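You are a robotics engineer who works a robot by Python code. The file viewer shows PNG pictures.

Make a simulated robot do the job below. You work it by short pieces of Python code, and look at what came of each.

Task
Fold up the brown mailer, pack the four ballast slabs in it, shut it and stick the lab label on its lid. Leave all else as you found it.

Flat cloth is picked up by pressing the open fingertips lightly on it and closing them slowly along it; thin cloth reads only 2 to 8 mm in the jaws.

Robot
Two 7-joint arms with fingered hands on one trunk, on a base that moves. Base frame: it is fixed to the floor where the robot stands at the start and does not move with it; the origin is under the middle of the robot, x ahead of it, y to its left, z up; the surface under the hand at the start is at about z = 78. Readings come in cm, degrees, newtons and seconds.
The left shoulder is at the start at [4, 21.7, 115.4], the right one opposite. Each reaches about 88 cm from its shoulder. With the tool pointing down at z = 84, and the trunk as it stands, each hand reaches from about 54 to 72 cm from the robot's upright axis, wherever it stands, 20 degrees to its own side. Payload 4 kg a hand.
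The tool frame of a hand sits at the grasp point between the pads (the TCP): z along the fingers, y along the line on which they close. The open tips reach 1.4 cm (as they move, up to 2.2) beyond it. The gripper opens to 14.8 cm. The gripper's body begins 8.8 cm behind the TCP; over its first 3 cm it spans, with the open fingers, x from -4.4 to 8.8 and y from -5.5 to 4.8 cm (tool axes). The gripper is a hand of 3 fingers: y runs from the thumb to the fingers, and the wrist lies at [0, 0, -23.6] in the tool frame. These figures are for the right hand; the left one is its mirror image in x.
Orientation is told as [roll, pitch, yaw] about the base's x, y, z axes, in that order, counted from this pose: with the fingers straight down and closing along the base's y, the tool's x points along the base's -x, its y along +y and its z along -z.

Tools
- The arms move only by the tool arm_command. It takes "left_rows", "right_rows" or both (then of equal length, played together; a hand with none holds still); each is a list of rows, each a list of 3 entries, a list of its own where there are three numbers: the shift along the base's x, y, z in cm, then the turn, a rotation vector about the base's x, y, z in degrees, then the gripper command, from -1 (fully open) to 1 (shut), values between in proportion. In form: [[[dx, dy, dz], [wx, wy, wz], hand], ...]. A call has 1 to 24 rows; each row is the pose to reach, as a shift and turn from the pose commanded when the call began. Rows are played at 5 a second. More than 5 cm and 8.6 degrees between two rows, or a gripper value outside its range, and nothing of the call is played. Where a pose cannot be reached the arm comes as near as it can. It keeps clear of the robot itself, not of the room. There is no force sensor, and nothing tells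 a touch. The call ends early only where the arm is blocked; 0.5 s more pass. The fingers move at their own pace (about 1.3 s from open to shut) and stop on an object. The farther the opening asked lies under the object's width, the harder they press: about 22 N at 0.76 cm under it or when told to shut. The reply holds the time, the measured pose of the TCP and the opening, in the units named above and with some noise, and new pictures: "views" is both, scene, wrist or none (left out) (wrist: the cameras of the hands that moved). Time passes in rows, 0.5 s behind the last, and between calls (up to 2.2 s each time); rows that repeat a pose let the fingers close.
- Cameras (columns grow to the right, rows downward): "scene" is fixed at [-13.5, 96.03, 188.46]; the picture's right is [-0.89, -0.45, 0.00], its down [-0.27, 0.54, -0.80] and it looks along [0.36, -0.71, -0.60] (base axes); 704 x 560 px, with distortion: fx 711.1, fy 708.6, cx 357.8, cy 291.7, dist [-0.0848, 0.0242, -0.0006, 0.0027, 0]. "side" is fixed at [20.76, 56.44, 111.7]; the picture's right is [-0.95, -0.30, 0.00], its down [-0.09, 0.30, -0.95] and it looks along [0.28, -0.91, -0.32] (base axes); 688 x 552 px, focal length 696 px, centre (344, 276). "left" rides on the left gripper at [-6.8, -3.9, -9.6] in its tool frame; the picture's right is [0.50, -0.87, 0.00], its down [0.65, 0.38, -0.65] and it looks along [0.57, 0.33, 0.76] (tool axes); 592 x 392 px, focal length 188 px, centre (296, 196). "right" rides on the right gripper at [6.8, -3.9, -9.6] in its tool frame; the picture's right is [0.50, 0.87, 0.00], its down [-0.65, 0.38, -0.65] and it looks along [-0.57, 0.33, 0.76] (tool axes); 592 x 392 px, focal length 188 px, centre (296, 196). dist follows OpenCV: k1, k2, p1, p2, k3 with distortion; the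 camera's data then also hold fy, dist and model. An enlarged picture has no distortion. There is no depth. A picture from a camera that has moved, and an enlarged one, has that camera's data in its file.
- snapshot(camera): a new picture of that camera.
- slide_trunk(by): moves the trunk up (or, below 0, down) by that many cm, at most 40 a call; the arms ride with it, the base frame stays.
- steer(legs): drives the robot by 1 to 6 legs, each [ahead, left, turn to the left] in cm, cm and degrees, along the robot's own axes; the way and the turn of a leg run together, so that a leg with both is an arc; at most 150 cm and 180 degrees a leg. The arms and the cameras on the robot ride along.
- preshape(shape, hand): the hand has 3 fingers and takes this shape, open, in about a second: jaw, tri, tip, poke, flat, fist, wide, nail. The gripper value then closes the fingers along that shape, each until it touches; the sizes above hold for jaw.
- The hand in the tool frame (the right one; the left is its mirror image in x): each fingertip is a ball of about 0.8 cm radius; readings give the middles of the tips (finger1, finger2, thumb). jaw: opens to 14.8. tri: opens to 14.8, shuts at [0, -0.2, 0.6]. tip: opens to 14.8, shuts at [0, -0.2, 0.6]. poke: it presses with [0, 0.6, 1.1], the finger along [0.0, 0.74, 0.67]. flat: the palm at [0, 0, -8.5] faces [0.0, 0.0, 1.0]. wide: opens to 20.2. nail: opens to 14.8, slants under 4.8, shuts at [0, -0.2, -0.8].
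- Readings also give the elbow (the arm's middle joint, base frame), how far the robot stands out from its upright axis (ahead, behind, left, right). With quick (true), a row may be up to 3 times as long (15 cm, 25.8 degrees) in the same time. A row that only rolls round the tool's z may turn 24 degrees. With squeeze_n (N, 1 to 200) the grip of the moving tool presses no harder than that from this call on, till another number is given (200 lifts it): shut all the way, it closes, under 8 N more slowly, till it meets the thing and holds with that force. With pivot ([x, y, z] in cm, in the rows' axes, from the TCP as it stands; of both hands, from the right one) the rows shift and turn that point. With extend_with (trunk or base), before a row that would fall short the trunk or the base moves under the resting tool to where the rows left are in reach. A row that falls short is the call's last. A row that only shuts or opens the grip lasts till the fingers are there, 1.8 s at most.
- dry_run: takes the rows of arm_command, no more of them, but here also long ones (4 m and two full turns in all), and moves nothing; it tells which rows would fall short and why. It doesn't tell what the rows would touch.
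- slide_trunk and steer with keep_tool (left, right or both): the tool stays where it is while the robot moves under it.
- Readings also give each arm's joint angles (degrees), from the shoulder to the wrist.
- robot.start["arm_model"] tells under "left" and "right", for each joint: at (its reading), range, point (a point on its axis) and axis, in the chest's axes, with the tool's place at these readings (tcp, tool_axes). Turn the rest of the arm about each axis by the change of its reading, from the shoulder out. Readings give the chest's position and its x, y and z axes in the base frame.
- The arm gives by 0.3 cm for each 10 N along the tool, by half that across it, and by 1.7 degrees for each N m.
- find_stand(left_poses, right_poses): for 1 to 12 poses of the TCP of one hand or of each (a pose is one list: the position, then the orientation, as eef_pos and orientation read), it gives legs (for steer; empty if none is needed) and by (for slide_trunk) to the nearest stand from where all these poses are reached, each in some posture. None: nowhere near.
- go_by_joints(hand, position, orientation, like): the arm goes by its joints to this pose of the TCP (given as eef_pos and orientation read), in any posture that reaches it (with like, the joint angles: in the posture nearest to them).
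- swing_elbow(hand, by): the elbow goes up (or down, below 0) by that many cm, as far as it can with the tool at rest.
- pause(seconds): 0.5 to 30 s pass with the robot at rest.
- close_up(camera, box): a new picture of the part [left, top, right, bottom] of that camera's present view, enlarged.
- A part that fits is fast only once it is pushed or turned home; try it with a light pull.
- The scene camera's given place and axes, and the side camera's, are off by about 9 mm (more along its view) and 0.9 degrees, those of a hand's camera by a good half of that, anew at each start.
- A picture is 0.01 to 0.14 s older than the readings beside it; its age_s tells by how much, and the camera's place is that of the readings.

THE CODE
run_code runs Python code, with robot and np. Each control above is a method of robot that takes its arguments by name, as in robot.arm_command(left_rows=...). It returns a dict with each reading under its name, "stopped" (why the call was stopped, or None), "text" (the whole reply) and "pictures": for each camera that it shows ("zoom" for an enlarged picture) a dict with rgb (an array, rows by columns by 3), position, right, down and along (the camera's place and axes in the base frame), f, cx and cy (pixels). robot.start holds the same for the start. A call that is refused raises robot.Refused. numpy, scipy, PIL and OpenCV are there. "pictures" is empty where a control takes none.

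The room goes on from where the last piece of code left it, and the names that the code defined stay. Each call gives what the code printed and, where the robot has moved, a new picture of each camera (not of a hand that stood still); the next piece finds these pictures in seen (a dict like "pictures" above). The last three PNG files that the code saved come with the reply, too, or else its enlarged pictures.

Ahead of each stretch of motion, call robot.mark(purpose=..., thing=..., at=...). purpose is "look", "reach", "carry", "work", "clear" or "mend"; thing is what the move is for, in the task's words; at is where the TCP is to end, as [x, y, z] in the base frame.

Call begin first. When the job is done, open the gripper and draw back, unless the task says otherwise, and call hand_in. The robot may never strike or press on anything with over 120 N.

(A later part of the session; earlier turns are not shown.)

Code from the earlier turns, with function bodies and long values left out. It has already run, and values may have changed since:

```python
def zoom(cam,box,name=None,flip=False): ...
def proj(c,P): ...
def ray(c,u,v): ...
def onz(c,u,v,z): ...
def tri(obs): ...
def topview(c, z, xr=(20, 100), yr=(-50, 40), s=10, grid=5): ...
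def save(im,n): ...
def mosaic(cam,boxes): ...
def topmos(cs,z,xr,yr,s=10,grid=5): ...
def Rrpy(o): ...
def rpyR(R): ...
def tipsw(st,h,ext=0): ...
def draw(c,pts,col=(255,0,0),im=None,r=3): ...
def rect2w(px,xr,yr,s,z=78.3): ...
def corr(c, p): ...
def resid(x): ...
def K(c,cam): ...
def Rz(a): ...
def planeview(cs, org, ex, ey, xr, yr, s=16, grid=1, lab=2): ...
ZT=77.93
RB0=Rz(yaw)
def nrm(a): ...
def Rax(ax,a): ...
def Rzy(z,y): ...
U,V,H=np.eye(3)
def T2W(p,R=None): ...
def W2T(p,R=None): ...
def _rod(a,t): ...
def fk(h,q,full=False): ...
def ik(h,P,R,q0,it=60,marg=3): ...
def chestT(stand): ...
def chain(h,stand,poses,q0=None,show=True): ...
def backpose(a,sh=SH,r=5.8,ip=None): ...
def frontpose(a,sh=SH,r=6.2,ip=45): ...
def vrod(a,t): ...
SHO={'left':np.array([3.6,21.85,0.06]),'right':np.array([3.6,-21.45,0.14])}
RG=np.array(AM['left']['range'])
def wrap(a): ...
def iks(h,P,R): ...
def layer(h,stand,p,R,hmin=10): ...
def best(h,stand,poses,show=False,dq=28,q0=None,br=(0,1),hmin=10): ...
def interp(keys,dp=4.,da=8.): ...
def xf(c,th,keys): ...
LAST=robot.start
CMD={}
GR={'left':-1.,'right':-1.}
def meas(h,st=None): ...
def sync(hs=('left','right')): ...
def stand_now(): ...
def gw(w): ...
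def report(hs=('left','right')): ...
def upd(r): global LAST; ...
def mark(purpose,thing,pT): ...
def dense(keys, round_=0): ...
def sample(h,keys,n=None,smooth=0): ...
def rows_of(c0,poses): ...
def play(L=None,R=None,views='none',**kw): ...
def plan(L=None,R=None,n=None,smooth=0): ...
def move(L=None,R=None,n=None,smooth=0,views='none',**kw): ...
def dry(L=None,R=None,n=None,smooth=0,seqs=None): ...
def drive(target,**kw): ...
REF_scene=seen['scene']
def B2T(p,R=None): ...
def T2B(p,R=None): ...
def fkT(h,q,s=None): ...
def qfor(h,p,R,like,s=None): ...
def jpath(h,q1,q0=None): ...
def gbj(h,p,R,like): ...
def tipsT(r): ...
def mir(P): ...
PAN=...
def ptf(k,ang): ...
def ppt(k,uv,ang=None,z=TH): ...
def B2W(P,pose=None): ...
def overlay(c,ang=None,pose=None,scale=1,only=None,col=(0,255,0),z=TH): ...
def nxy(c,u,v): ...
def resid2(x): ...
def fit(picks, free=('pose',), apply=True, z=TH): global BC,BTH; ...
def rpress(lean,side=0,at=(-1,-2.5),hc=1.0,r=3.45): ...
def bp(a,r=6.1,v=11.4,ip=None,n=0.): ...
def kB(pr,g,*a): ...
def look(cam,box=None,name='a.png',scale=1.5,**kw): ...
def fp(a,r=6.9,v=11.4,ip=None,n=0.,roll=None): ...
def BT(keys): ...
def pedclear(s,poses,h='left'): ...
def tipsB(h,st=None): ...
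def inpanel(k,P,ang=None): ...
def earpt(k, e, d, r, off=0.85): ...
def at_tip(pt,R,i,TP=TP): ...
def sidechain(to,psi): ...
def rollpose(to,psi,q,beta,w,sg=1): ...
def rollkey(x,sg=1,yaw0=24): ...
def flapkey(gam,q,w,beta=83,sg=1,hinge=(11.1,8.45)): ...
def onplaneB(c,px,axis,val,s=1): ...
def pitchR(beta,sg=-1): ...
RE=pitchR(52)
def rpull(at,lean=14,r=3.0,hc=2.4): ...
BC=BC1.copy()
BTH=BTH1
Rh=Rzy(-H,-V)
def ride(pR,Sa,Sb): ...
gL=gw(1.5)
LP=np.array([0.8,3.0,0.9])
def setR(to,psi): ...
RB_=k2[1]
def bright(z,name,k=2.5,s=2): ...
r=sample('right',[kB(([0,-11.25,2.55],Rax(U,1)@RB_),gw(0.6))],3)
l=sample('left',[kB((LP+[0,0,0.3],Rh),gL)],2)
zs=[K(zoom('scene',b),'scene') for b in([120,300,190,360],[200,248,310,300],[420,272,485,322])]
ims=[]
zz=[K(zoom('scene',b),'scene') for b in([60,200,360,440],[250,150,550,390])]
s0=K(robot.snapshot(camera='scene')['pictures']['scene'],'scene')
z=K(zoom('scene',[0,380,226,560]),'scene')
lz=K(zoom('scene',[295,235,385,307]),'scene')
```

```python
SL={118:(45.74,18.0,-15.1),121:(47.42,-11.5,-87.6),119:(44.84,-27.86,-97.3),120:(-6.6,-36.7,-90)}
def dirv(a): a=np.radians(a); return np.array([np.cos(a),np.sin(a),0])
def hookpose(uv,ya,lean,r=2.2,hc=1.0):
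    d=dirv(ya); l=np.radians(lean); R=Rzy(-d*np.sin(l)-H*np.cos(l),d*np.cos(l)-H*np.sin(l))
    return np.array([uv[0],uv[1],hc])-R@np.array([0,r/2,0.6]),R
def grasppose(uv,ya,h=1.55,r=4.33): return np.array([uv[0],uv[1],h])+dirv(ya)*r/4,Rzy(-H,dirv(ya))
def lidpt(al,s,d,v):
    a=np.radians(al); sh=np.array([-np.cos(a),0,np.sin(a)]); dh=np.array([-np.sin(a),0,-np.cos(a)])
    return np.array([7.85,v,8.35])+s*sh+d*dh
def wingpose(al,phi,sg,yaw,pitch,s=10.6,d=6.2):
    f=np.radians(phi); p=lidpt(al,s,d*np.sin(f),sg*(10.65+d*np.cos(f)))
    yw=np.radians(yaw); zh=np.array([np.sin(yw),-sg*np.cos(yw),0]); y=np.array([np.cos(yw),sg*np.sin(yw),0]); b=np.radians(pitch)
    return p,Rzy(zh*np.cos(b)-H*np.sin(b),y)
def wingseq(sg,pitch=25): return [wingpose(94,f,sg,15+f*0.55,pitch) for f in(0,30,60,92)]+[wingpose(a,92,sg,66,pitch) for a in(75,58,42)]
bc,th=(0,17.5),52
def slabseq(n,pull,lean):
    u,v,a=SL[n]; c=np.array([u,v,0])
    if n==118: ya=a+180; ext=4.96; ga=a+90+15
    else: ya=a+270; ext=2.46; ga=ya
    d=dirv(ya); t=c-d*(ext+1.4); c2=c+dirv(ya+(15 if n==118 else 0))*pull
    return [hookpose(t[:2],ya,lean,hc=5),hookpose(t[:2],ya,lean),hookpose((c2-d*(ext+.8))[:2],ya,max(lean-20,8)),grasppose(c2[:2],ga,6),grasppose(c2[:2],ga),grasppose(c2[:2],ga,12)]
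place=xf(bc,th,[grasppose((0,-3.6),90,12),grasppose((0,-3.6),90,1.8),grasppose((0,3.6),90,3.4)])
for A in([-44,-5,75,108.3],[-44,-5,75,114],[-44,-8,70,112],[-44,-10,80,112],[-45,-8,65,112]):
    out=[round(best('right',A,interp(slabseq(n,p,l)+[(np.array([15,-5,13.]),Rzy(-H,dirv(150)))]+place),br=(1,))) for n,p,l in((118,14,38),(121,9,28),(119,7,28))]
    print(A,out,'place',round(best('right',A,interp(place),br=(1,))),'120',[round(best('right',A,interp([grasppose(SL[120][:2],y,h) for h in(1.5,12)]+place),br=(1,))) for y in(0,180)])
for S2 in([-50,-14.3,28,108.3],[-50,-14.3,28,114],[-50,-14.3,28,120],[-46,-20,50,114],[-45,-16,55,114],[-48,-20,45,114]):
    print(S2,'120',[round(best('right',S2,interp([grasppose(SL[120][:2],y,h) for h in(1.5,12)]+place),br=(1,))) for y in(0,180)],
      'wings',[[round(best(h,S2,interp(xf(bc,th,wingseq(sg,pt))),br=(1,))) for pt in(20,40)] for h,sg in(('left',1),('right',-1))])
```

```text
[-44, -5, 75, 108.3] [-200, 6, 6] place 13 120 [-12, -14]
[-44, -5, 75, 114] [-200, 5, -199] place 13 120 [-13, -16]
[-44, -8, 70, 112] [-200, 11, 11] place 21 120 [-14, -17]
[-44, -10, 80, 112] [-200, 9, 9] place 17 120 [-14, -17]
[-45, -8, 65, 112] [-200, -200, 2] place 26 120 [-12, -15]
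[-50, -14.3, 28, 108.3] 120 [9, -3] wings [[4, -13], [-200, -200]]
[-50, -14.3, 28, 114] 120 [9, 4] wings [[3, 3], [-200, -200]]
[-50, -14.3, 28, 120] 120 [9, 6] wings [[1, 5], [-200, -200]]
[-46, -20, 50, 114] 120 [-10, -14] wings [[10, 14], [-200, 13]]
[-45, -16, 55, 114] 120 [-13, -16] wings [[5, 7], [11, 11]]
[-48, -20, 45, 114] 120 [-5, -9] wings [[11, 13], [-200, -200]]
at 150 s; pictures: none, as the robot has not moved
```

```python
def camT(p,R):
    return p+R@np.array([6.8,-3.9,-9.6]),R@np.array([0.5,0.87,0]),R@np.array([-.65,.38,-.65]),R@np.array([-.57,.33,.76])
def rayT(cam,px): o,a,b,c=cam; d=c+a*(px[0]/2-296)/188+b*(px[1]/2-196)/188; return o,d/np.linalg.norm(d)
cA=camT(np.array([-23.55,4.98,12.39]),Rz(BTH)@RE); cB=camT(np.array([-14.09,9.84,5.37]),Rz(BTH)@RE); cC=camT(np.array([-23.64,5.82,4.93]),Rz(BTH)@RE)
for px in((655,150),(680,130),(830,108),(1030,325),(950,388)):
    o,d=rayT(cA,px); print(px,[np.round(o+d*(h-o[2])/d[2]) for h in(-76,-68,0)])
bc,th=(-4.5,13.5),5
placeR=xf(bc,th,[grasppose((0,-3.6),90,12),grasppose((0,-3.6),90,1.8),grasppose((0,3.6),90,3.4)])
placeL=xf(bc,th,[grasppose((0,3.6),-90,12),grasppose((0,3.6),-90,1.8)])
c=np.array([45.74,18,0]); d=dirv(165)
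for Kst in([-38,56,-95,108.3],[-38,56,-75,108.3],[-38,56,-60,108.3],[-35,57,-75,108.3],[-40,54,-80,108.3]):
    cc,Rc=chestT(Kst); sh=cc+Rc@SHO['left']; t=c-d*6.4; D=np.linalg.norm((t-sh)[:2]); lean=np.degrees(np.arcsin(min(1,(D-61.5)/23.5))); pull=np.linalg.norm((c-sh)[:2])-61.5
    c2=c+d*pull
    sq=[hookpose(t[:2],165,lean,hc=5),hookpose(t[:2],165,lean),hookpose((c2-d*5.8)[:2],165,max(lean-18,8))]
    print(Kst,np.round(sh),'lean %.0f pull %.1f'%(lean,pull),[round(best('left',Kst,interp(sq+[grasppose(c2[:2],ga,6),grasppose(c2[:2],ga),grasppose(c2[:2],ga,12),(np.array([10,42,13.]),Rzy(-H,dirv(ga)))]+xf(bc,th,[grasppose((0,3.6),gb,12),grasppose((0,3.6),gb,1.8)])),br=(1,))) for ga,gb in((255,-90),(75,90))])
for Bst in([-44,-16,72,108.3],[-45,-18,65,108.3],[-45,-20,58,108.3],[-44,-20,50,108.3]):
    print(Bst,[round(best('right',Bst,interp(slabseq(n,p,l)+[(np.array([10,-15,13.]),Rzy(-H,dirv(140))),(np.array([-5,0,13.]),Rzy(-H,dirv(110)))]+placeR),br=(1,))) for n,p,l in((121,9,34),(119,7,28))],
     '120',[round(best('right',Bst,interp([grasppose(SL[120][:2],y,h) for h in(1.5,12)]+placeR),br=(1,))) for y in(0,180)])
for Cst in([-60,5,5,108.3],[-60,5,5,114],[-62,8,5,108.3],[-58,0,15,108.3],[-58,0,15,114],[-64,8,5,114]):
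    print(Cst,'120',[round(best('right',Cst,interp([grasppose(SL[120][:2],y,h) for h in(1.5,12)]+placeR),br=(1,))) for y in(0,180)],
      'wings',[[round(best(h,Cst,interp(xf(bc,th,wingseq(sg,pt))),br=(1,))) for pt in(20,40)] for h,sg in(('left',1),('right',-1))])
```

```text
(655, 150) [array([ 23.,  92., -76.]), array([ 18.,  84., -68.]), array([-23.,  17.,   0.])]
(680, 130) [array([ 19., 101., -76.]), array([ 14.,  92., -68.]), array([-24.,  19.,   0.])]
(830, 108) [array([ 21., 182., -76.]), array([ 16., 167., -68.]), array([-24.,  34.,   0.])]
(1030, 325) [array([ -622., -1403.,   -76.]), array([ -572., -1283.,   -68.]), array([-144., -263.,    0.])]
(950, 388) [array([ -663., -1043.,   -76.]), array([-609., -954.,  -68.]), array([-152., -196.,    0.])]
[-38, 56, -95, 108.3] [-17.  50.  30.] lean 40 pull 9.0 [3, -150]
[-38, 56, -75, 108.3] [-16.  58.  30.] lean 51 pull 12.1 [-4, -150]
[-38, 56, -60, 108.3] [-17.  63.  30.] lean 71 pull 16.2 [-200, -200]
[-35, 57, -75, 108.3] [-13.  59.  30.] lean 44 pull 10.1 [-6, -150]
[-40, 54, -80, 108.3] [-18.  54.  30.] lean 50 pull 11.7 [2, -150]
[-44, -16, 72, 108.3] [-2, -2] 120 [-19, -150]
[-45, -18, 65, 108.3] [-3, -3] 120 [-16, -150]
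[-45, -20, 58, 108.3] [-200, 16] 120 [-15, -150]
[-44, -20, 50, 108.3] [-200, 13] 120 [-14, -150]
[-60, 5, 5, 108.3] 120 [16, 16] wings [[7, 10], [8, 7]]
[-60, 5, 5, 114] 120 [15, 15] wings [[11, 13], [12, 15]]
[-62, 8, 5, 108.3] 120 [20, 20] wings [[10, 14], [10, 14]]
[-58, 0, 15, 108.3] 120 [24, 24] wings [[12, 16], [0, -18]]
[-58, 0, 15, 114] 120 [23, 23] wings [[16, 18], [5, 7]]
[-64, 8, 5, 114] 120 [15, 15] wings [[18, 21], [18, 21]]
at 150 s; pictures: none, as the robot has not moved
```

```python
print(RG)
Kst=[-38,56,-95,108.3]; t=c-d*6.4; c2=c+d*9
sq=[hookpose(t[:2],165,36,hc=5),hookpose(t[:2],165,36),hookpose((c2-d*5.8)[:2],165,18)]
print(best('left',Kst,interp(sq+[grasppose(c2[:2],255,6),grasppose(c2[:2],255),grasppose(c2[:2],255,12),(np.array([10,42,13.]),Rzy(-H,dirv(255)))]+placeL),br=(1,),show=4))
Bst=[-44,-16,72,108.3]
print(best('right',Bst,interp(slabseq(121,9,30)+[(np.array([10,-15,13.]),Rzy(-H,dirv(140))),(np.array([-5,0,13.]),Rzy(-H,dirv(110)))]+placeR),br=(1,),show=3))
print(best('right',[-62,8,5,108.3],interp(xf(bc,th,wingseq(-1,30))),br=(1,),show=2))
```

```text
[[ -66.  170.]
 [ -23.  147.]
 [-147.  147.]
 [   2.  144.]
 [-164.  164.]
 [-164.  164.]
 [-172.  172.]]
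0 [52.4 16.2  6.1] [  56.   60.   42.   27.    3.  -76. -147.] m 12 el [14. 32. 23.]
4 [43.5 18.6  1.9] [  56.   48.   66.   47.   -3. -106. -148.] m 24 el [10. 28. 19.]
8 [41.2 18.8  3.3] [  67.   46.   72.   45.  -21. -108. -120.] m 30 el [ 9. 26. 22.]
12 [39.  19.1  4.6] [  77.   46.   79.   43.  -36. -110.  -91.] m 28 el [ 9. 25. 26.]
16 [36.8 19.3  6. ] [  88.   46.   90.   44.  -53. -110.  -65.] m 29 el [ 9. 25. 30.]
20 [36.8 19.3  8.5] [  91.   46.   87.   44.  -52. -113.  -63.] m 29 el [ 9. 25. 31.]
24 [27.8 26.9 12.3] [117.  30.  97.  88. -90. -85. -98.] m 50 el [ 2. 21. 44.]
28 [15.9 37.  12.8] [ 151.   24.  103.  125. -124.  -40. -117.] m 19 el [-1. 32. 58.]
32 [ 6.3 35.5 12.8] [ 159.   17.  115.  141. -135.  -22. -103.] m 3 el [-5. 36. 62.]
36 [-1.  22.5 12.3] [ 142.   -1.  133.  133. -114.  -39.  -76.] m 11 el [-18.  26.  58.]
40 [-4.7 16.   5.2] [122. -12. 133. 124. -88. -53. -71.] m 11 el [-25.  19.  48.]
41 [-4.7 16.   1.8] [117. -10. 135. 123. -82. -51. -76.] m 12 el [-24.  17.  45.]
2.617497022704624
0 [ 51.9 -11.3   6.1] [  45.   60.   32.   39.   33.  -94. -145.] m 24 el [ 13. -16.  21.]
3 [ 45.8 -11.6   1.9] [  50.   51.   55.   45.   17. -112. -148.] m 24 el [ 12. -12.  18.]
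6 [ 37.3 -11.9   6. ] [  68.   44.   70.   56.   -3. -138. -149.] m 23 el [11. -5. 22.]
9 [ 37.3 -11.9   5. ] [  67.   43.   71.   56.   -4. -137. -150.] m 22 el [11. -5. 22.]
12 [ 33.4 -12.4  12.1] [  80.   37.   71.   71.  -16. -144. -152.] m 20 el [10. -1. 27.]
15 [ 21.7 -13.7  12.6] [  80.   24.   73.  105.  -26. -148. -153.] m 16 el [ 5.  6. 26.]
18 [ 10. -15.  13.] [  86.   15.   74.  132.  -49. -134. -166.] m 6 el [ 0. 10. 29.]
21 [ 2.5 -7.5 13. ] [ 131.   -4.  110.  142.  -93.  -58. -161.] m 2 el [-13.   8.  54.]
24 [-5.  0. 13.] [ 152.   -5.  146.  145. -116.  -27. -115.] m -1 el [-18.   0.  61.]
27 [-4.3 11.  12. ] [ 137.  -21.  141.  127. -103.  -53.  -82.] m 2 el [-25.   9.  54.]
30 [-4.3 11.   1.8] [ 121.  -19.  144.  126.  -82.  -46. -102.] m 3 el [-22.  14.  47.]
32 [-4.9 18.2  3.4] [122. -22. 146. 113. -96. -50. -77.] m 1 el [-24.  14.  47.]
-1.5843047254630078
0 [ 5.5 -2.5 18.9] [ 69.  31. -36.  60. 131. -98.  64.] m 33 el [-24. -28.  21.]
2 [ 3.4 -2.2 19.1] [ 57.  29. -19.  82. 113. -98.  84.] m 51 el [-26. -28.  15.]
4 [ 1.6 -1.3 19.2] [ 52.  32. -21.  98. 100. -90. 100.] m 46 el [-28. -29.  13.]
6 [-0.1  0.1 19.3] [ 50.  33. -25. 111.  85. -89. 120.] m 33 el [-29. -30.  13.]
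8 [-0.8  2.2 19.3] [  48.   23.  -23.  118.   72. -105.  139.] m 26 el [-28. -24.  10.]
10 [-2.8  3.2 18.2] [  47.   23.  -29.  124.   66. -110.  152.] m 20 el [-28. -24.   9.]
12 [-6.6  2.8 14.1] [  44.   31.  -40.  132.   59. -102.  160.] m 12 el [-31. -29.   9.]
13 [-7.7  2.7 10.8] [ 41.  34. -44. 133.  52. -95. 160.] m 11 el [-32. -30.   8.]
11.05287253822949
at 150 s; pictures: none, as the robot has not moved
```

```python
sS=K(robot.snapshot(camera='side')['pictures']['side'],'side')
P,res_=tri([(s0,351,171),(sS,457/1.5,133/1.5)]); CT=W2T(P); print('card top left',CT,res_)
CB=W2T(onz(s0,389,273,ZT+0.1)); CB2=W2T(onz(s0,482,221,ZT+0.1)); print('card bottom',CB,CB2)
dpx={'bl':(152,566),'br':(830,530)}
for k,p in dpx.items(): print(k,W2T(onz(lz,p[0]/1.5,p[1]/1.5,ZT+0.05)))
for hh in(6.2,6.6,7.0):
    print(hh,[np.round(W2T(onz(lz,p[0]/1.5,p[1]/1.5,ZT+hh))[:2],1) for p in((140,303),(485,99),(835,262),(487,478))])
def cloud(bc,th,ang=None):
    pts=[]
    for k in('lid','tuck','wL','wR'):
        P=ppt(k,PAN[k][3],ang); pts+=[np.linspace(a,b,6) for a,b in zip(P,np.roll(P,-1,0))]+[np.linspace(a,P.mean(0),4) for a in P]
    lid=np.concatenate(pts)@Rz(th).T+np.r_[bc,0]
    card=np.concatenate([np.linspace(CB,CT,12)+(CB2-CB)*f for f in np.linspace(0,1,10)])
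    disp=np.array([[u,v,6.8] for u in np.linspace(15,30,5) for v in np.linspace(-34,-22,5)])
    return {'lid':lid,'card':card,'disp':disp}
def segd(P,a,b):
    t=np.clip((P-a)@(b-a)/((b-a)@(b-a)),0,1); return np.linalg.norm(P-a-t[:,None]*(b-a),axis=1).min()
def armclear(sh,el,p,R,P):
    wr=p-23.55*R[:,2]
    return min(segd(P,sh,el)-5.5,segd(P,el,el+1e-3)-7.5,segd(P,el,wr)-5,segd(P,wr,wr+1e-3)-6.5,segd(P,wr,p-4*R[:,2])-5.5)
def swivel(h,s,poses,ob,want=(-10,0,10)):
    cc,Rc=chestT(s); sh=cc+Rc@SHO[h]
    for p,R in poses:
        L=layer(h,s,p,R)
        if L is None: print(np.round(p,1),'out of reach'); continue
        Q,m,ET=L; wr=p-23.55*R[:,2]; ax=nrm(wr-sh); out=nrm(np.cross(ax,H))*(1 if h=='right' else -1); up=np.cross(out,ax)*(1 if h=='right' else -1)
        ang=np.degrees(np.arctan2((ET-sh)@up,(ET-sh)@out)); txt=''
        for w in(-40,-10,25):
            j=np.abs(ang-w).argmin(); txt+=' |%d: m%3.0f lid%4.1f card%4.1f'%(w,m[1,j],armclear(sh,ET[j],p,R,ob['lid']),armclear(sh,ET[j],p,R,ob['card']))
        j=np.abs(ang+10).argmin(); print(np.round(p),'D%.1f'%np.linalg.norm(wr-sh),np.round(Q[1,j]).astype(int),txt)
bc,th=(-1,17.5),45; ob=cloud(bc,th)
placeR=xf(bc,th,[grasppose((0,-3.6),90,12),grasppose((0,-3.6),90,1.8),grasppose((0,3.6),90,3.4)])
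A=[-43.7,-1,60,110]
swivel('right',A,slabseq(118,15,42)+[(np.array([27,3,13.]),Rzy(-H,dirv(110))),(np.array([14,-3,13.]),Rzy(-H,dirv(125))),(np.array([3,5,13.]),Rzy(-H,dirv(135)))]+placeR+slabseq(121,10,30)+slabseq(119,7.5,30),ob)
print('S2'); swivel('right',[-51,-18,33,110],[grasppose(SL[120][:2],y,h) for y in(0,180) for h in(1.5,12)]+placeR,ob)
```

```text
card top left [ 27.82 -39.97  26.6 ] [np.float64(0.03993508906655179), np.float64(0.039935089066557065)]
card bottom [ 13.91 -38.3    0.1 ] [  6.03 -79.03   0.1 ]
bl [ 29.25 -21.56   0.05]
br [ 17.22 -31.81   0.05]
6.2 [array([ 30.3, -22.9]), array([ 29.1, -34.6]), array([ 18.3, -33.5]), array([ 19.6, -21.8])]
6.6 [array([ 29.9, -22.4]), array([ 28.7, -34.1]), array([ 17.9, -33. ]), array([ 19.3, -21.3])]
7.0 [array([ 29.6, -22. ]), array([ 28.4, -33.5]), array([ 17.6, -32.5]), array([ 18.9, -20.8])]
[52.3 16.2  6.2] out of reach
[52.3 16.2  2.2] out of reach
[37. 16.  2.] D58.6 [  68   57  -66   61   87 -101  -70]  |-40: m 25 lid-1.8 card31.2 |-10: m 45 lid 1.1 card29.6 |25: m 25 lid 3.6 card32.6
[31. 19.  6.] D60.2 [  79   55  -73   53  117 -114    5]  |-40: m 27 lid 1.7 card33.5 |-10: m 38 lid 5.2 card32.0 |25: m 22 lid 7.6 card34.6
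[31. 19.  2.] D60.6 [  73   54  -69   52  113 -108    1]  |-40: m 32 lid-0.8 card33.3 |-10: m 37 lid 2.2 card31.9 |25: m 26 lid 4.8 card34.4
[31. 19. 12.] D60.3 [  88   55  -78   53  124 -121    9]  |-40: m 20 lid 6.1 card34.0 |-10: m 38 lid 8.5 card32.8 |25: m 17 lid 9.3 card35.4
[27.  3. 13.] D51.2 [  73   83  -63   87  131 -126   -3]  |-40: m-90 lid 6.5 card19.4 |-10: m 33 lid 6.5 card18.1 |25: m-28 lid 6.5 card24.6
[14. -3. 13.] D37.4 [ -72   80   84  121  138 -127    2]  |-40: m-90 lid 9.0 card13.6 |-10: m -6 lid 9.0 card15.2 |25: m-93 lid 9.0 card25.1
[ 3.  5. 13.] D29.4 [  61   84  -49  139  142 -125   23]  |-40: m-90 lid 9.4 card19.8 |-10: m  5 lid 9.4 card17.4 |25: m-32 lid 9.4 card27.5
[ 1. 16. 12.] D33.9 [  80   64  -71  129  138 -126   34]  |-40: m-90 lid 3.5 card30.2 |-10: m 15 lid 3.5 card26.8 |25: m  5 lid 3.5 card33.7
[ 1. 16.  2.] D34.4 [  56   63  -62  128  117 -120   27]  |-40: m-90 lid 2.7 card26.1 |-10: m 16 lid 2.7 card24.6 |25: m 11 lid 2.7 card31.7
[-4. 21.  3.] D35.0 [  68   52  -73  127  120 -121   39]  |-40: m-90 lid 2.9 card33.2 |-10: m 17 lid 2.9 card32.4 |25: m 17 lid 2.9 card39.2
[ 52. -11.   6.] D63.3 [  58   76  -50   34   90  -70 -145]  |-40: m 19 lid19.7 card20.0 |-10: m 19 lid21.9 card19.4 |25: m 19 lid22.6 card20.8
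[ 52. -11.   2.] D63.8 [  52   72  -46   29   89  -64 -149]  |-40: m 14 lid18.6 card20.6 |-10: m 14 lid20.1 card20.0 |25: m 14 lid20.5 card21.0
[ 42. -12.   2.] D60.9 [  26   79  -20   50  103  -95 -129]  |-40: m 33 lid22.1 card16.9 |-10: m 35 lid23.6 card16.1 |25: m  9 lid23.9 card18.5
[ 36. -12.   6.] D59.3 [  15   83   -7   58  118 -114 -116]  |-40: m 24 lid23.2 card16.0 |-10: m 43 lid23.8 card15.7 |25: m-32 lid23.8 card19.0
[ 36. -12.   2.] D59.6 [  12   79   -6   56  113 -109 -120]  |-40: m 30 lid22.4 card15.9 |-10: m 41 lid23.3 card15.2 |25: m-10 lid23.3 card18.0
[ 36. -12.  12.] D59.3 [  58   88  -47   58  125 -121 -111]  |-40: m 12 lid23.9 card16.7 |-10: m 39 lid23.9 card16.8 |25: m-25 lid23.9 card20.8
[ 49. -28.   6.] D63.4 [  -9   82   17   33   93  -69 -151]  |-40: m 18 lid28.1 card 9.3 |-10: m 18 lid30.0 card 8.8 |25: m-19 lid30.5 card 9.0
[ 49. -28.   2.] D63.9 [   5   79    2   27   92  -64 -156]  |-40: m 12 lid26.9 card 9.7 |-10: m 12 lid28.3 card 9.3 |25: m 12 lid28.5 card 9.4
[ 42. -27.   2.] D63.5 [  -6   81   14   32  104  -92 -145]  |-40: m 17 lid27.9 card 9.3 |-10: m 17 lid29.7 card 8.9 |25: m 17 lid30.1 card 9.0
[ 36. -27.   6.] D61.9 [ -48   82   56   44  117 -112 -129]  |-40: m 29 lid30.4 card 8.7 |-10: m 18 lid33.3 card 8.3 |25: m-77 lid34.2 card 8.9
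[ 36. -27.   2.] D62.3 [ -29   79   37   42  112 -107 -133]  |-40: m 27 lid29.7 card 8.7 |-10: m 27 lid32.3 card 8.1 |25: m-48 lid32.8 card 8.4
[ 36. -27.  12.] D62.0 [ -87   84   97   44  123 -120 -125]  |-40: m 24 lid31.0 card10.1 |-10: m-21 lid34.2 card10.2 |25: m-92 lid35.2 card10.2
S2
[ -6. -37.   2.] D31.1 [  -8   74    4  135  117 -121  117]  |-40: m-90 lid47.1 card14.7 |-10: m  9 lid47.1 card14.7 |25: m-31 lid47.1 card14.7
[ -6. -37.  12.] D30.5 [   2   86    9  136  139 -125  124]  |-40: m-90 lid47.5 card19.1 |-10: m  8 lid47.5 card19.2 |25: m-22 lid47.5 card19.2
[ -8. -37.   2.] D29.0 [ -13   73    8  139  117 -122  -60]  |-40: m-90 lid48.1 card16.8 |-10: m  5 lid48.1 card16.8 |25: m-27 lid48.1 card16.8
[ -8. -37.  12.] D28.4 [ -14   86   25  141  140 -125  -53]  |-40: m-90 lid48.5 card19.3 |-10: m  3 lid48.5 card21.0 |25: m-111 lid48.5 card21.0
[ 1. 16. 12.] D61.9 [  90   -2  -80   44  123 -120  -16]  |-40: m 17 lid 3.5 card37.2 |-10: m 21 lid 3.5 card36.9 |25: m 19 lid 3.5 card39.7
[ 1. 16.  2.] D62.2 [  81   -2  -83   43  112 -107  -23]  |-40: m 17 lid 2.7 card35.3 |-10: m 21 lid 2.7 card35.1 |25: m 19 lid 2.7 card37.8
[-4. 21.  3.] D63.5 [  83  -13  -83   32  113 -107  -23]  |-40: m  7 lid 2.9 card42.1 |-10: m 10 lid 2.9 card42.0 |25: m  8 lid 2.9 card43.9
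at 150 s; pictures: none, as the robot has not moved
```

```python
zp=K(zoom('scene',[420,300,704,560]),'scene')
S=stand_now(); print(S)
for hh in(-15,-10,-5,0,5,10,15):
    pts=[Rz(-S[2])@(W2T(onz(zp,u,v,ZT+hh))-np.r_[S[:2],0]) for u,v in((107,428),(128,386),(252,279),(293,265),(330,267))]
    print(hh,[np.round(p[:2],1) for p in pts])
print(LAST['stands out'])
save(np.clip(REF_scene['rgb']*1.6,0,255).astype(np.uint8) if isinstance(REF_scene,dict) else REF_scene,'a.png')
z=zoom('left',[0,0,296,196]); bright(z,'b.png',2.0,1.5)
z=zoom('scene',[440,440,704,560]); bright(z,'c.png',3,1.5)
```

```text
[np.float64(-66.33323547191658), np.float64(25.775657840539477), np.float64(-11.887293295046845), 108.43]
-15 [array([36.2, -9.4]), array([ 38.2, -15. ]), array([ 38.4, -36.9]), array([ 36.5, -42. ]), array([ 33.5, -44.9])]
-10 [array([33.9, -6.2]), array([ 35.8, -11.6]), array([ 36.1, -32.6]), array([ 34.3, -37.5]), array([ 31.3, -40.2])]
-5 [array([31.6, -3. ]), array([33.5, -8.2]), array([ 33.7, -28.2]), array([ 32., -33.]), array([ 29.1, -35.6])]
0 [array([29.4,  0.2]), array([31.1, -4.7]), array([ 31.3, -23.9]), array([ 29.7, -28.5]), array([ 27., -31.])]
5 [array([27.1,  3.4]), array([28.8, -1.3]), array([ 29. , -19.6]), array([ 27.4, -24. ]), array([ 24.8, -26.4])]
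10 [array([24.8,  6.7]), array([26.4,  2.1]), array([ 26.6, -15.3]), array([ 25.1, -19.5]), array([ 22.6, -21.8])]
15 [array([22.5,  9.9]), array([24. ,  5.6]), array([ 24.2, -11. ]), array([ 22.8, -15. ]), array([ 20.4, -17.1])]
[64.6, 27.6, 33.1, 39.5]
at 150 s; pictures: a.png, b.png, c.png
```

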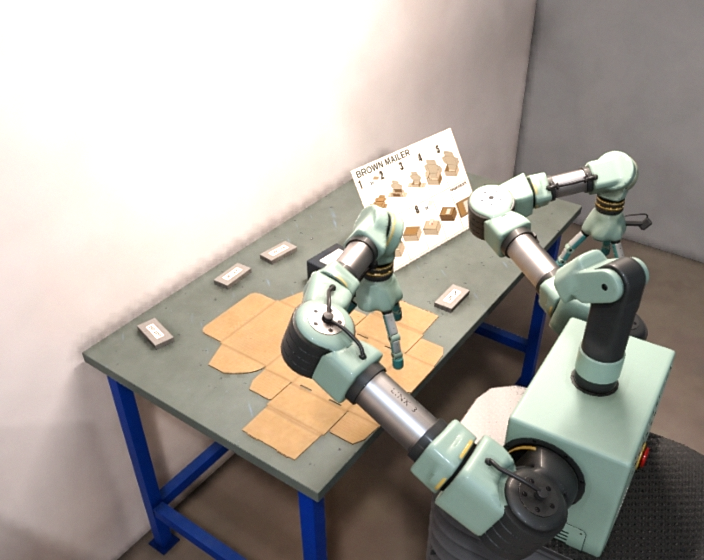

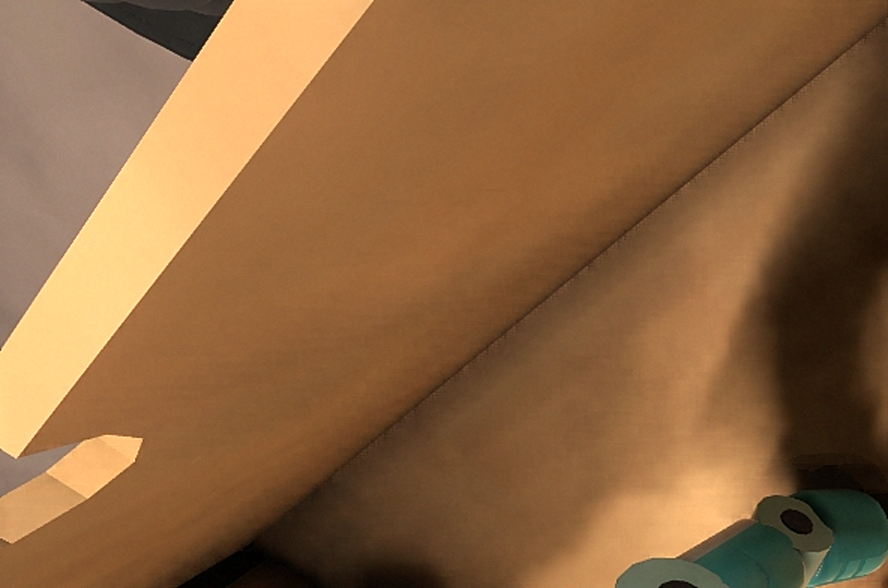

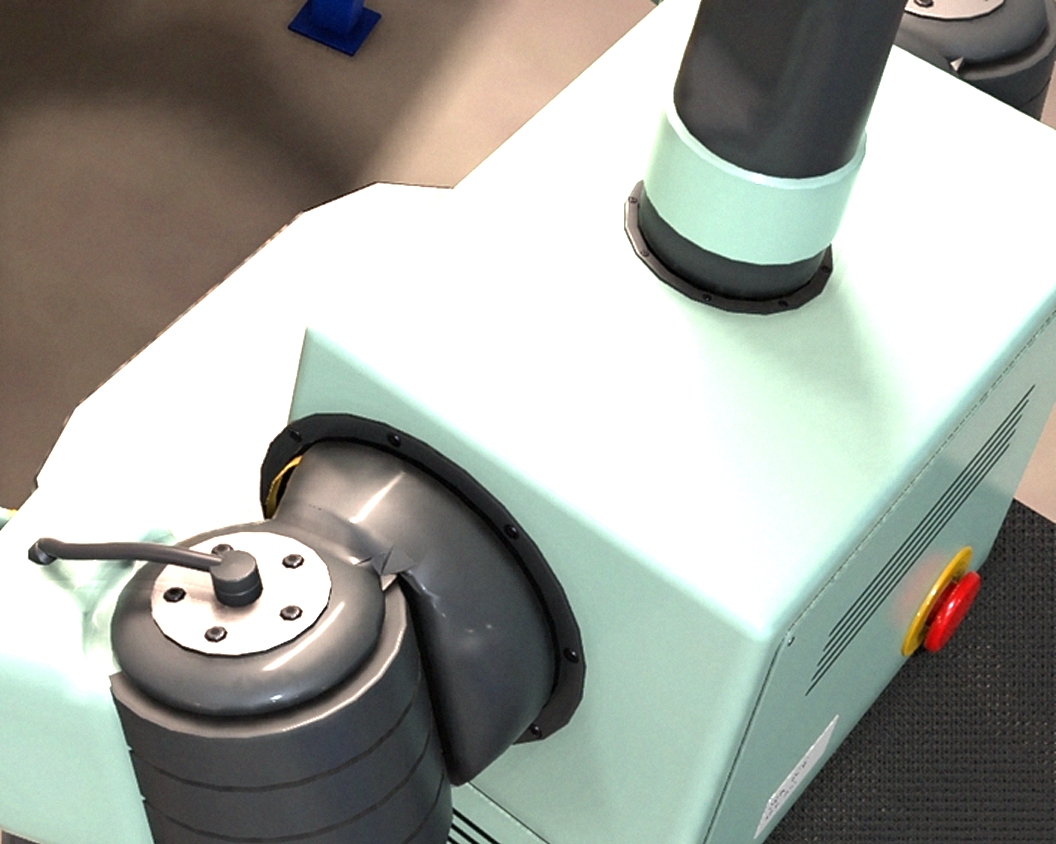

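```python
pRp,RRp=T2B(*CMD['right']); pRp=np.array([0,-11.25,3.15])
pLc=np.array([-2.0,4.2,2.8])
kLa=[kB(([0.6,3.1,2.6],Rh),gL,2),kB((pLc,Rh),gL,2)]; kRa=[kB((pRp,RRp),GR['right'])]
BC1=np.array([-7.1,15.9]); BTH1=8.
kLb=[];kRb=[]
for f in np.linspace(0,1,7)[1:]:
    th=BTH+(BTH1-BTH)*f; c=BC+(BC1-BC)*f
    kLb.append((*xf(c,th,[(pLc,Rh)])[0],gL)); kRb.append((*xf(c,th,[(pRp,RRp)])[0],GR['right']))
dry(kLa+kLb,kRa+kRb)
print(best('right',stand_now(),[k[:2] for k in kRb],br=(1,),show=5))
```

```text
8 rows; every row is in reach
left fingertips at the last pose, as now bent (base frame): [[34.6, 4.9, 80.0], [37.2, 5.0, 80.0], [35.8, 7.3, 80.0]]
right fingertips at the last pose, as now bent (base frame): [[36.9, -9.0, 81.1], [38.0, -9.0, 81.1], [37.4, -10.9, 80.7]]
0 [-12.8   8.    3.1] [ 85.  21. -89.  81. 118. -97.   9.] m 44 el [-35. -14.  28.]
5 [-5.5  4.8  3.1] [  90.    9. -101.   44.  135.  -96.  -47.] m 29 el [-32.  -6.  30.]
28.71339755955068
at 150 s; pictures: scene, side
```

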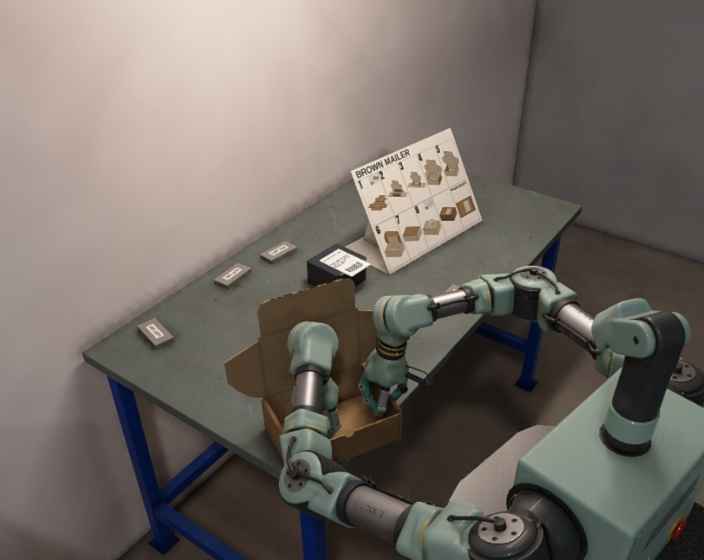

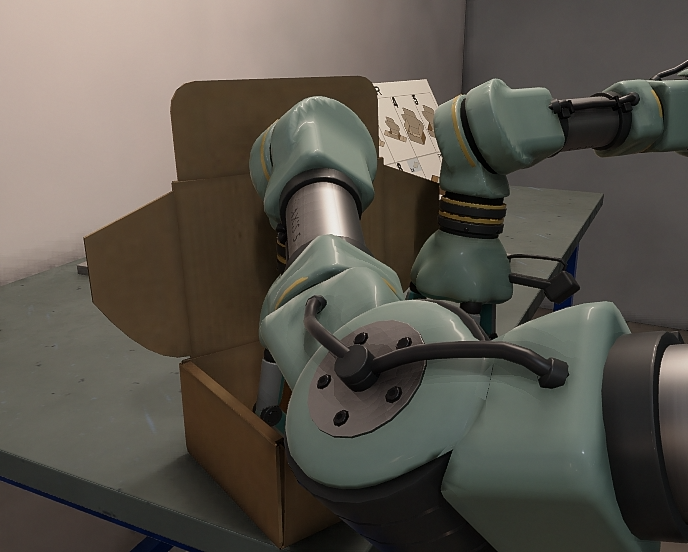

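```python
pRp=np.array([0,-11.25,3.4]); kRa=[kB((pRp,RRp),GR['right'])]; kRb=[]
for f in np.linspace(0,1,7)[1:]:
    th=BTH+(BTH1-BTH)*f; c=BC+(BC1-BC)*f
    kRb.append((*xf(c,th,[(pRp,RRp)])[0],GR['right']))
mark('carry','brown mailer',kRb[-1][0])
l1,r1=plan(kLa,kRa,n=3); sv=dict(CMD)
CMD['left']=l1[-1][:2]; CMD['right']=r1[-1][:2]; l2,r2=plan(kLb,kRb,n=9); CMD.update(sv)
play(l1+l2,r1+r2); report()
BC=BC1.copy(); BTH=BTH1
sc=look('scene',[150,250,450,490],'a.png',1.5); sd=look('side',None,'b.png',1.5); cl=look('left',None,'c.png',2)
```

```text
t 153.4 stopped None
left T [-9.63 19.71  2.7 ] off [ 0.03 -0.07 -0.1 ] [ 0.11 -0.08  0.11] w 1.35 q [  72.   12.  -65.   76.  115. -132.   35.] tips [[-1.29, 0.82, 0.57], [1.31, 0.74, 0.56], [-0.03, -1.49, 0.62]]
right T [-5.31  4.79  3.44] off [0.23 0.03 0.04] [-0.13  0.18  0.01] w 2.2 q [  83.   11.  -79.   48.  121. -109.  -38.] tips [[0.45, 0.61, 0.03], [-0.63, 0.58, 0.11], [0.02, -1.42, 0.29]]
at 153 s; pictures: scene, right, left, side, a.png, b.png, c.png
```

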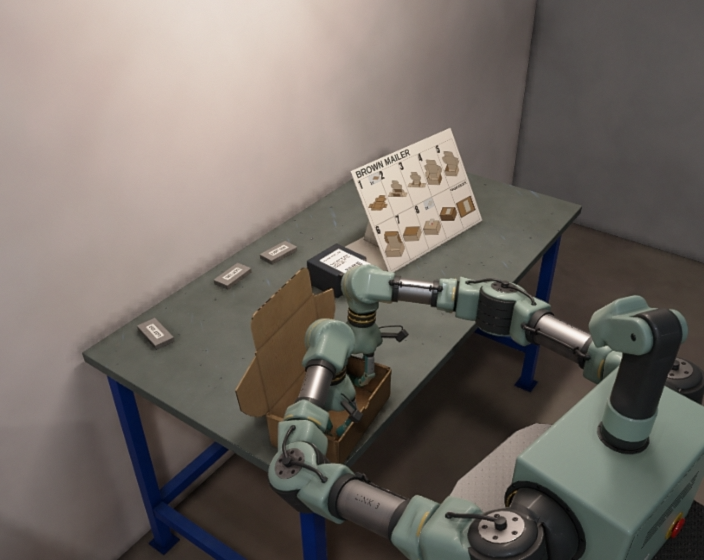

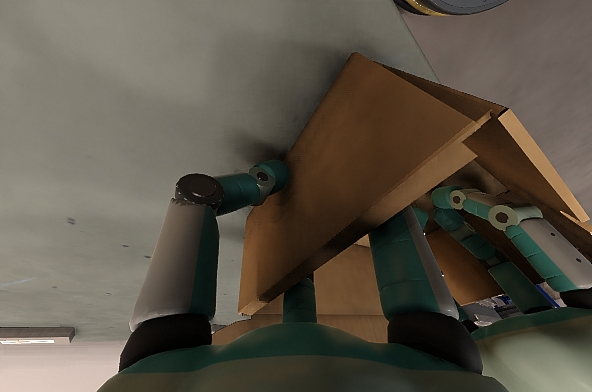

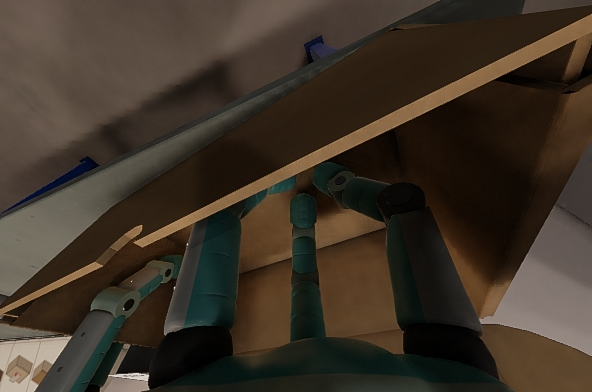

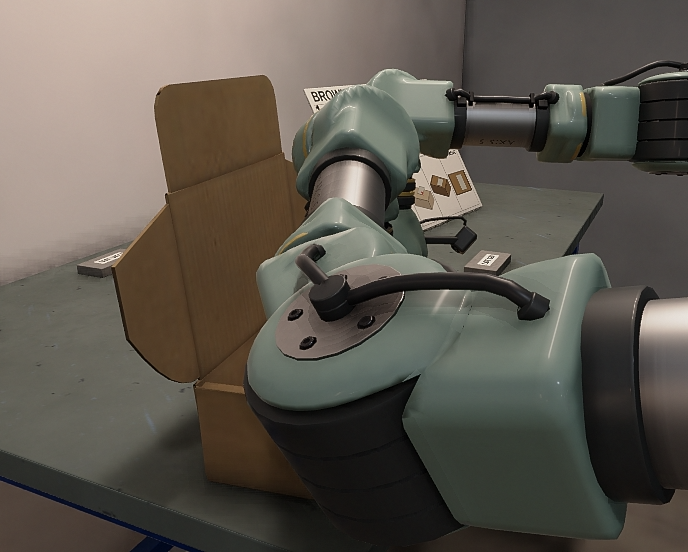

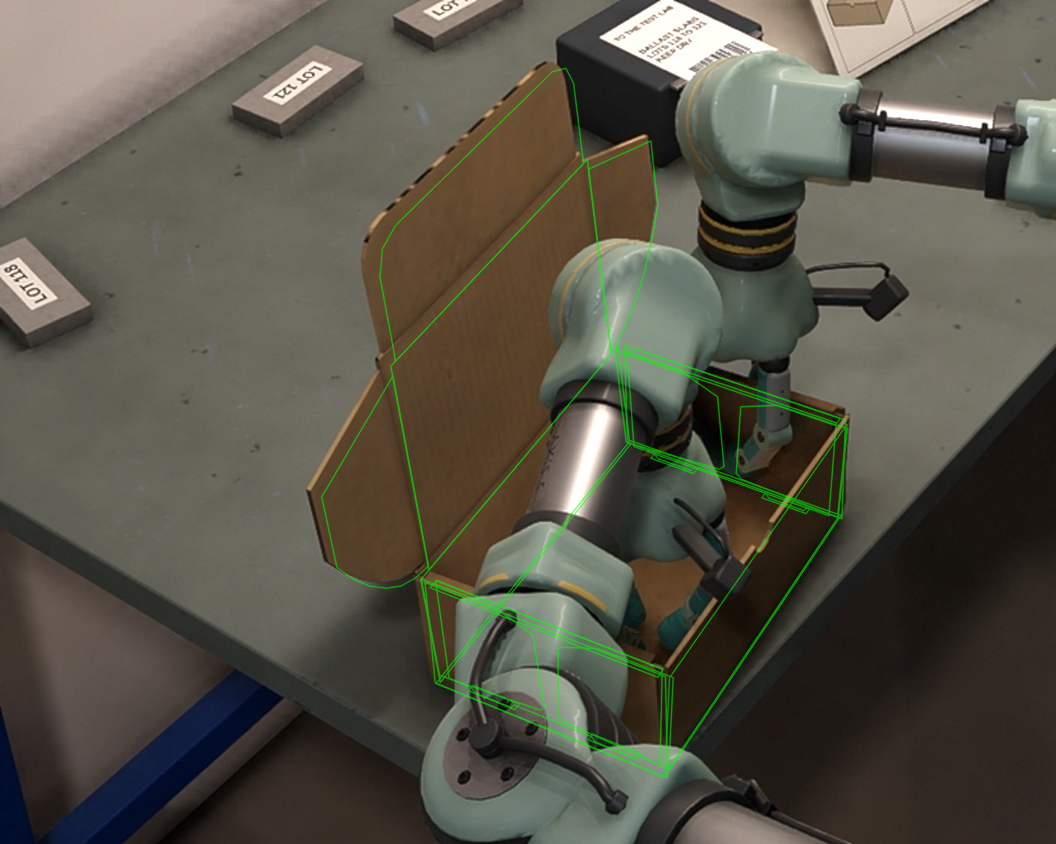

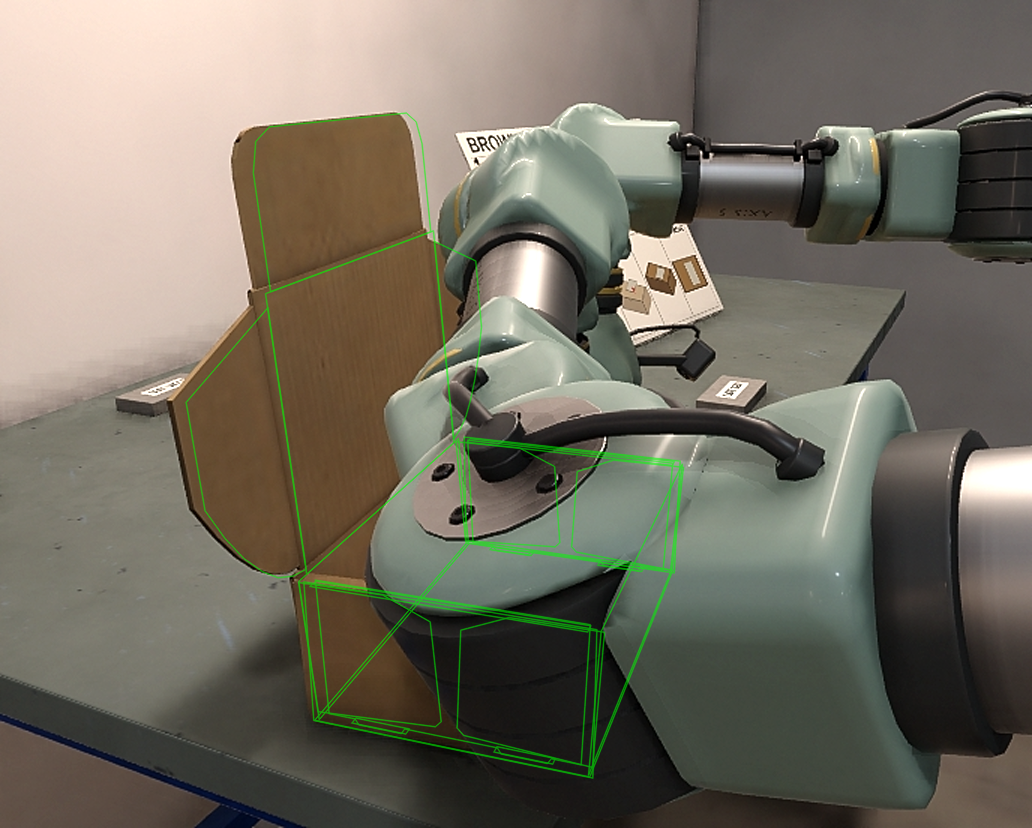

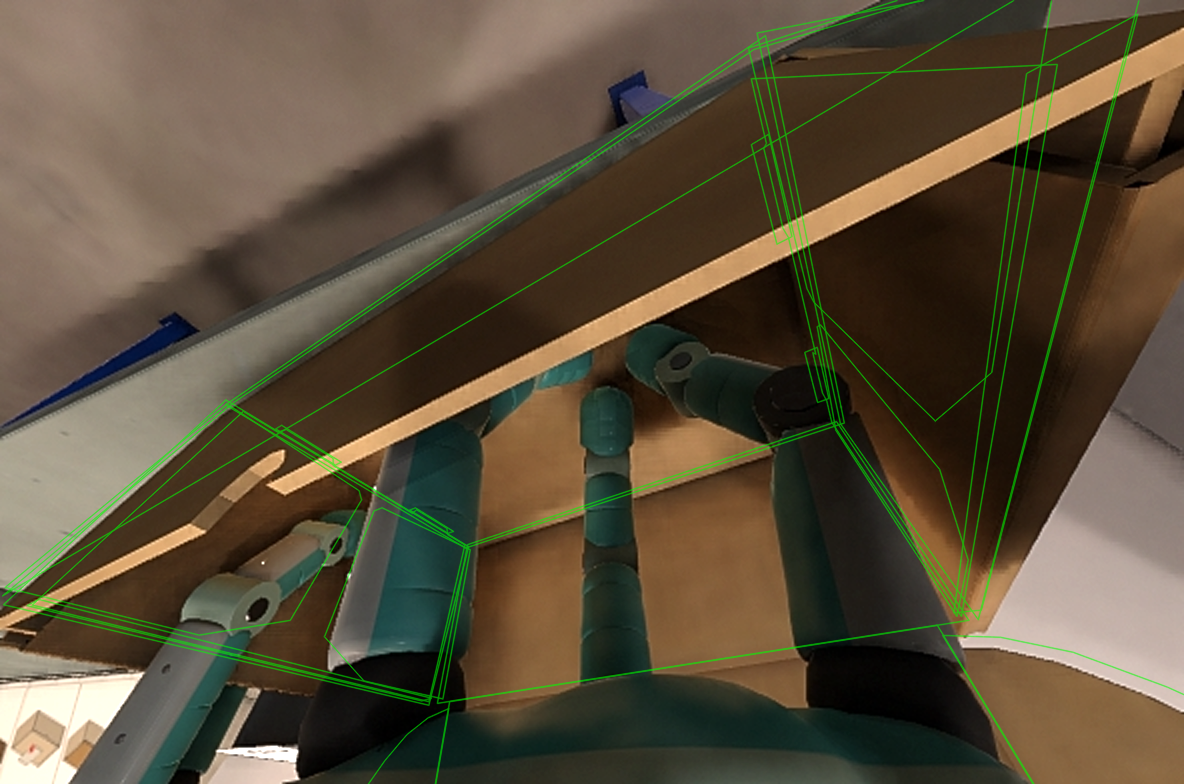

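```python
S=stand_now(); BC2=np.array([-1,18.]); BTH2=50.5
dth=BTH2-BTH; S2=list(BC2+(Rz(dth)@np.r_[np.array(S[:2])-BC,0])[:2])+[S[2]+dth]; print(S2)
mark('carry','brown mailer',ride(CMD['right'],S,S2)[0])
r=drive(S2); print(r['text'][:300])
Sn=stand_now()
BC=ride((np.r_[BC,0],np.eye(3)),S,Sn)[0][:2]; BTH=BTH+Sn[2]-S[2]; print(BC,BTH)
exp={h:ride(CMD[h],S,Sn) for h in CMD}; sync(); report(); print({h:CMD[h][0]-exp[h][0] for h in CMD})
sc=look('scene',[150,250,450,490],'a.png',1.5); sd=look('side',None,'b.png',1.5)
```

```text
[np.float64(-51.34321983021292), np.float64(-14.736295138298445), np.float64(30.612706704953155)]
[np.float64(-51.57450617786025), np.float64(-14.852874124383455), np.float64(30.612706704953155), 108.78] None
time_s: 156.5
left_eef_pos: [40.19, 4.17, 80.74]
left_orientation: [-0.1, 0.0, -138.4]
left_grip_width: 1.35
left_shape: jaw
left_fingertips: [[-1.29, 0.82, 0.57], [1.31, 0.74, 0.56], [-0.03, -1.49, 0.62]]
left_joint angles: [71.6, 11.9, -64.8, 75.3, 114.6, -132.3, 34.5]
left_elbow: [15.8, 17.25, 98
[-1.23 17.88] 50.5
t 156.5 stopped None
left T [-4.91 18.88  2.81] off [0. 0. 0.] [0. 0. 0.] w 1.35 q [  72.   12.  -65.   75.  115. -132.   34.] tips [[-1.29, 0.82, 0.57], [1.31, 0.74, 0.56], [-0.03, -1.49, 0.62]]
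right T [ 8.23 10.47  3.39] off [0. 0. 0.] [0. 0. 0.] w 2.2 q [  83.   11.  -79.   48.  121. -109.  -38.] tips [[0.45, 0.61, 0.03], [-0.63, 0.58, 0.11], [0.02, -1.42, 0.29]]
{'left': array([ 0.83, -0.13,  0.01]), 'right': array([ 0.78, -0.26, -0.01])}
at 156 s; pictures: scene, right, left, side, a.png, b.png
```

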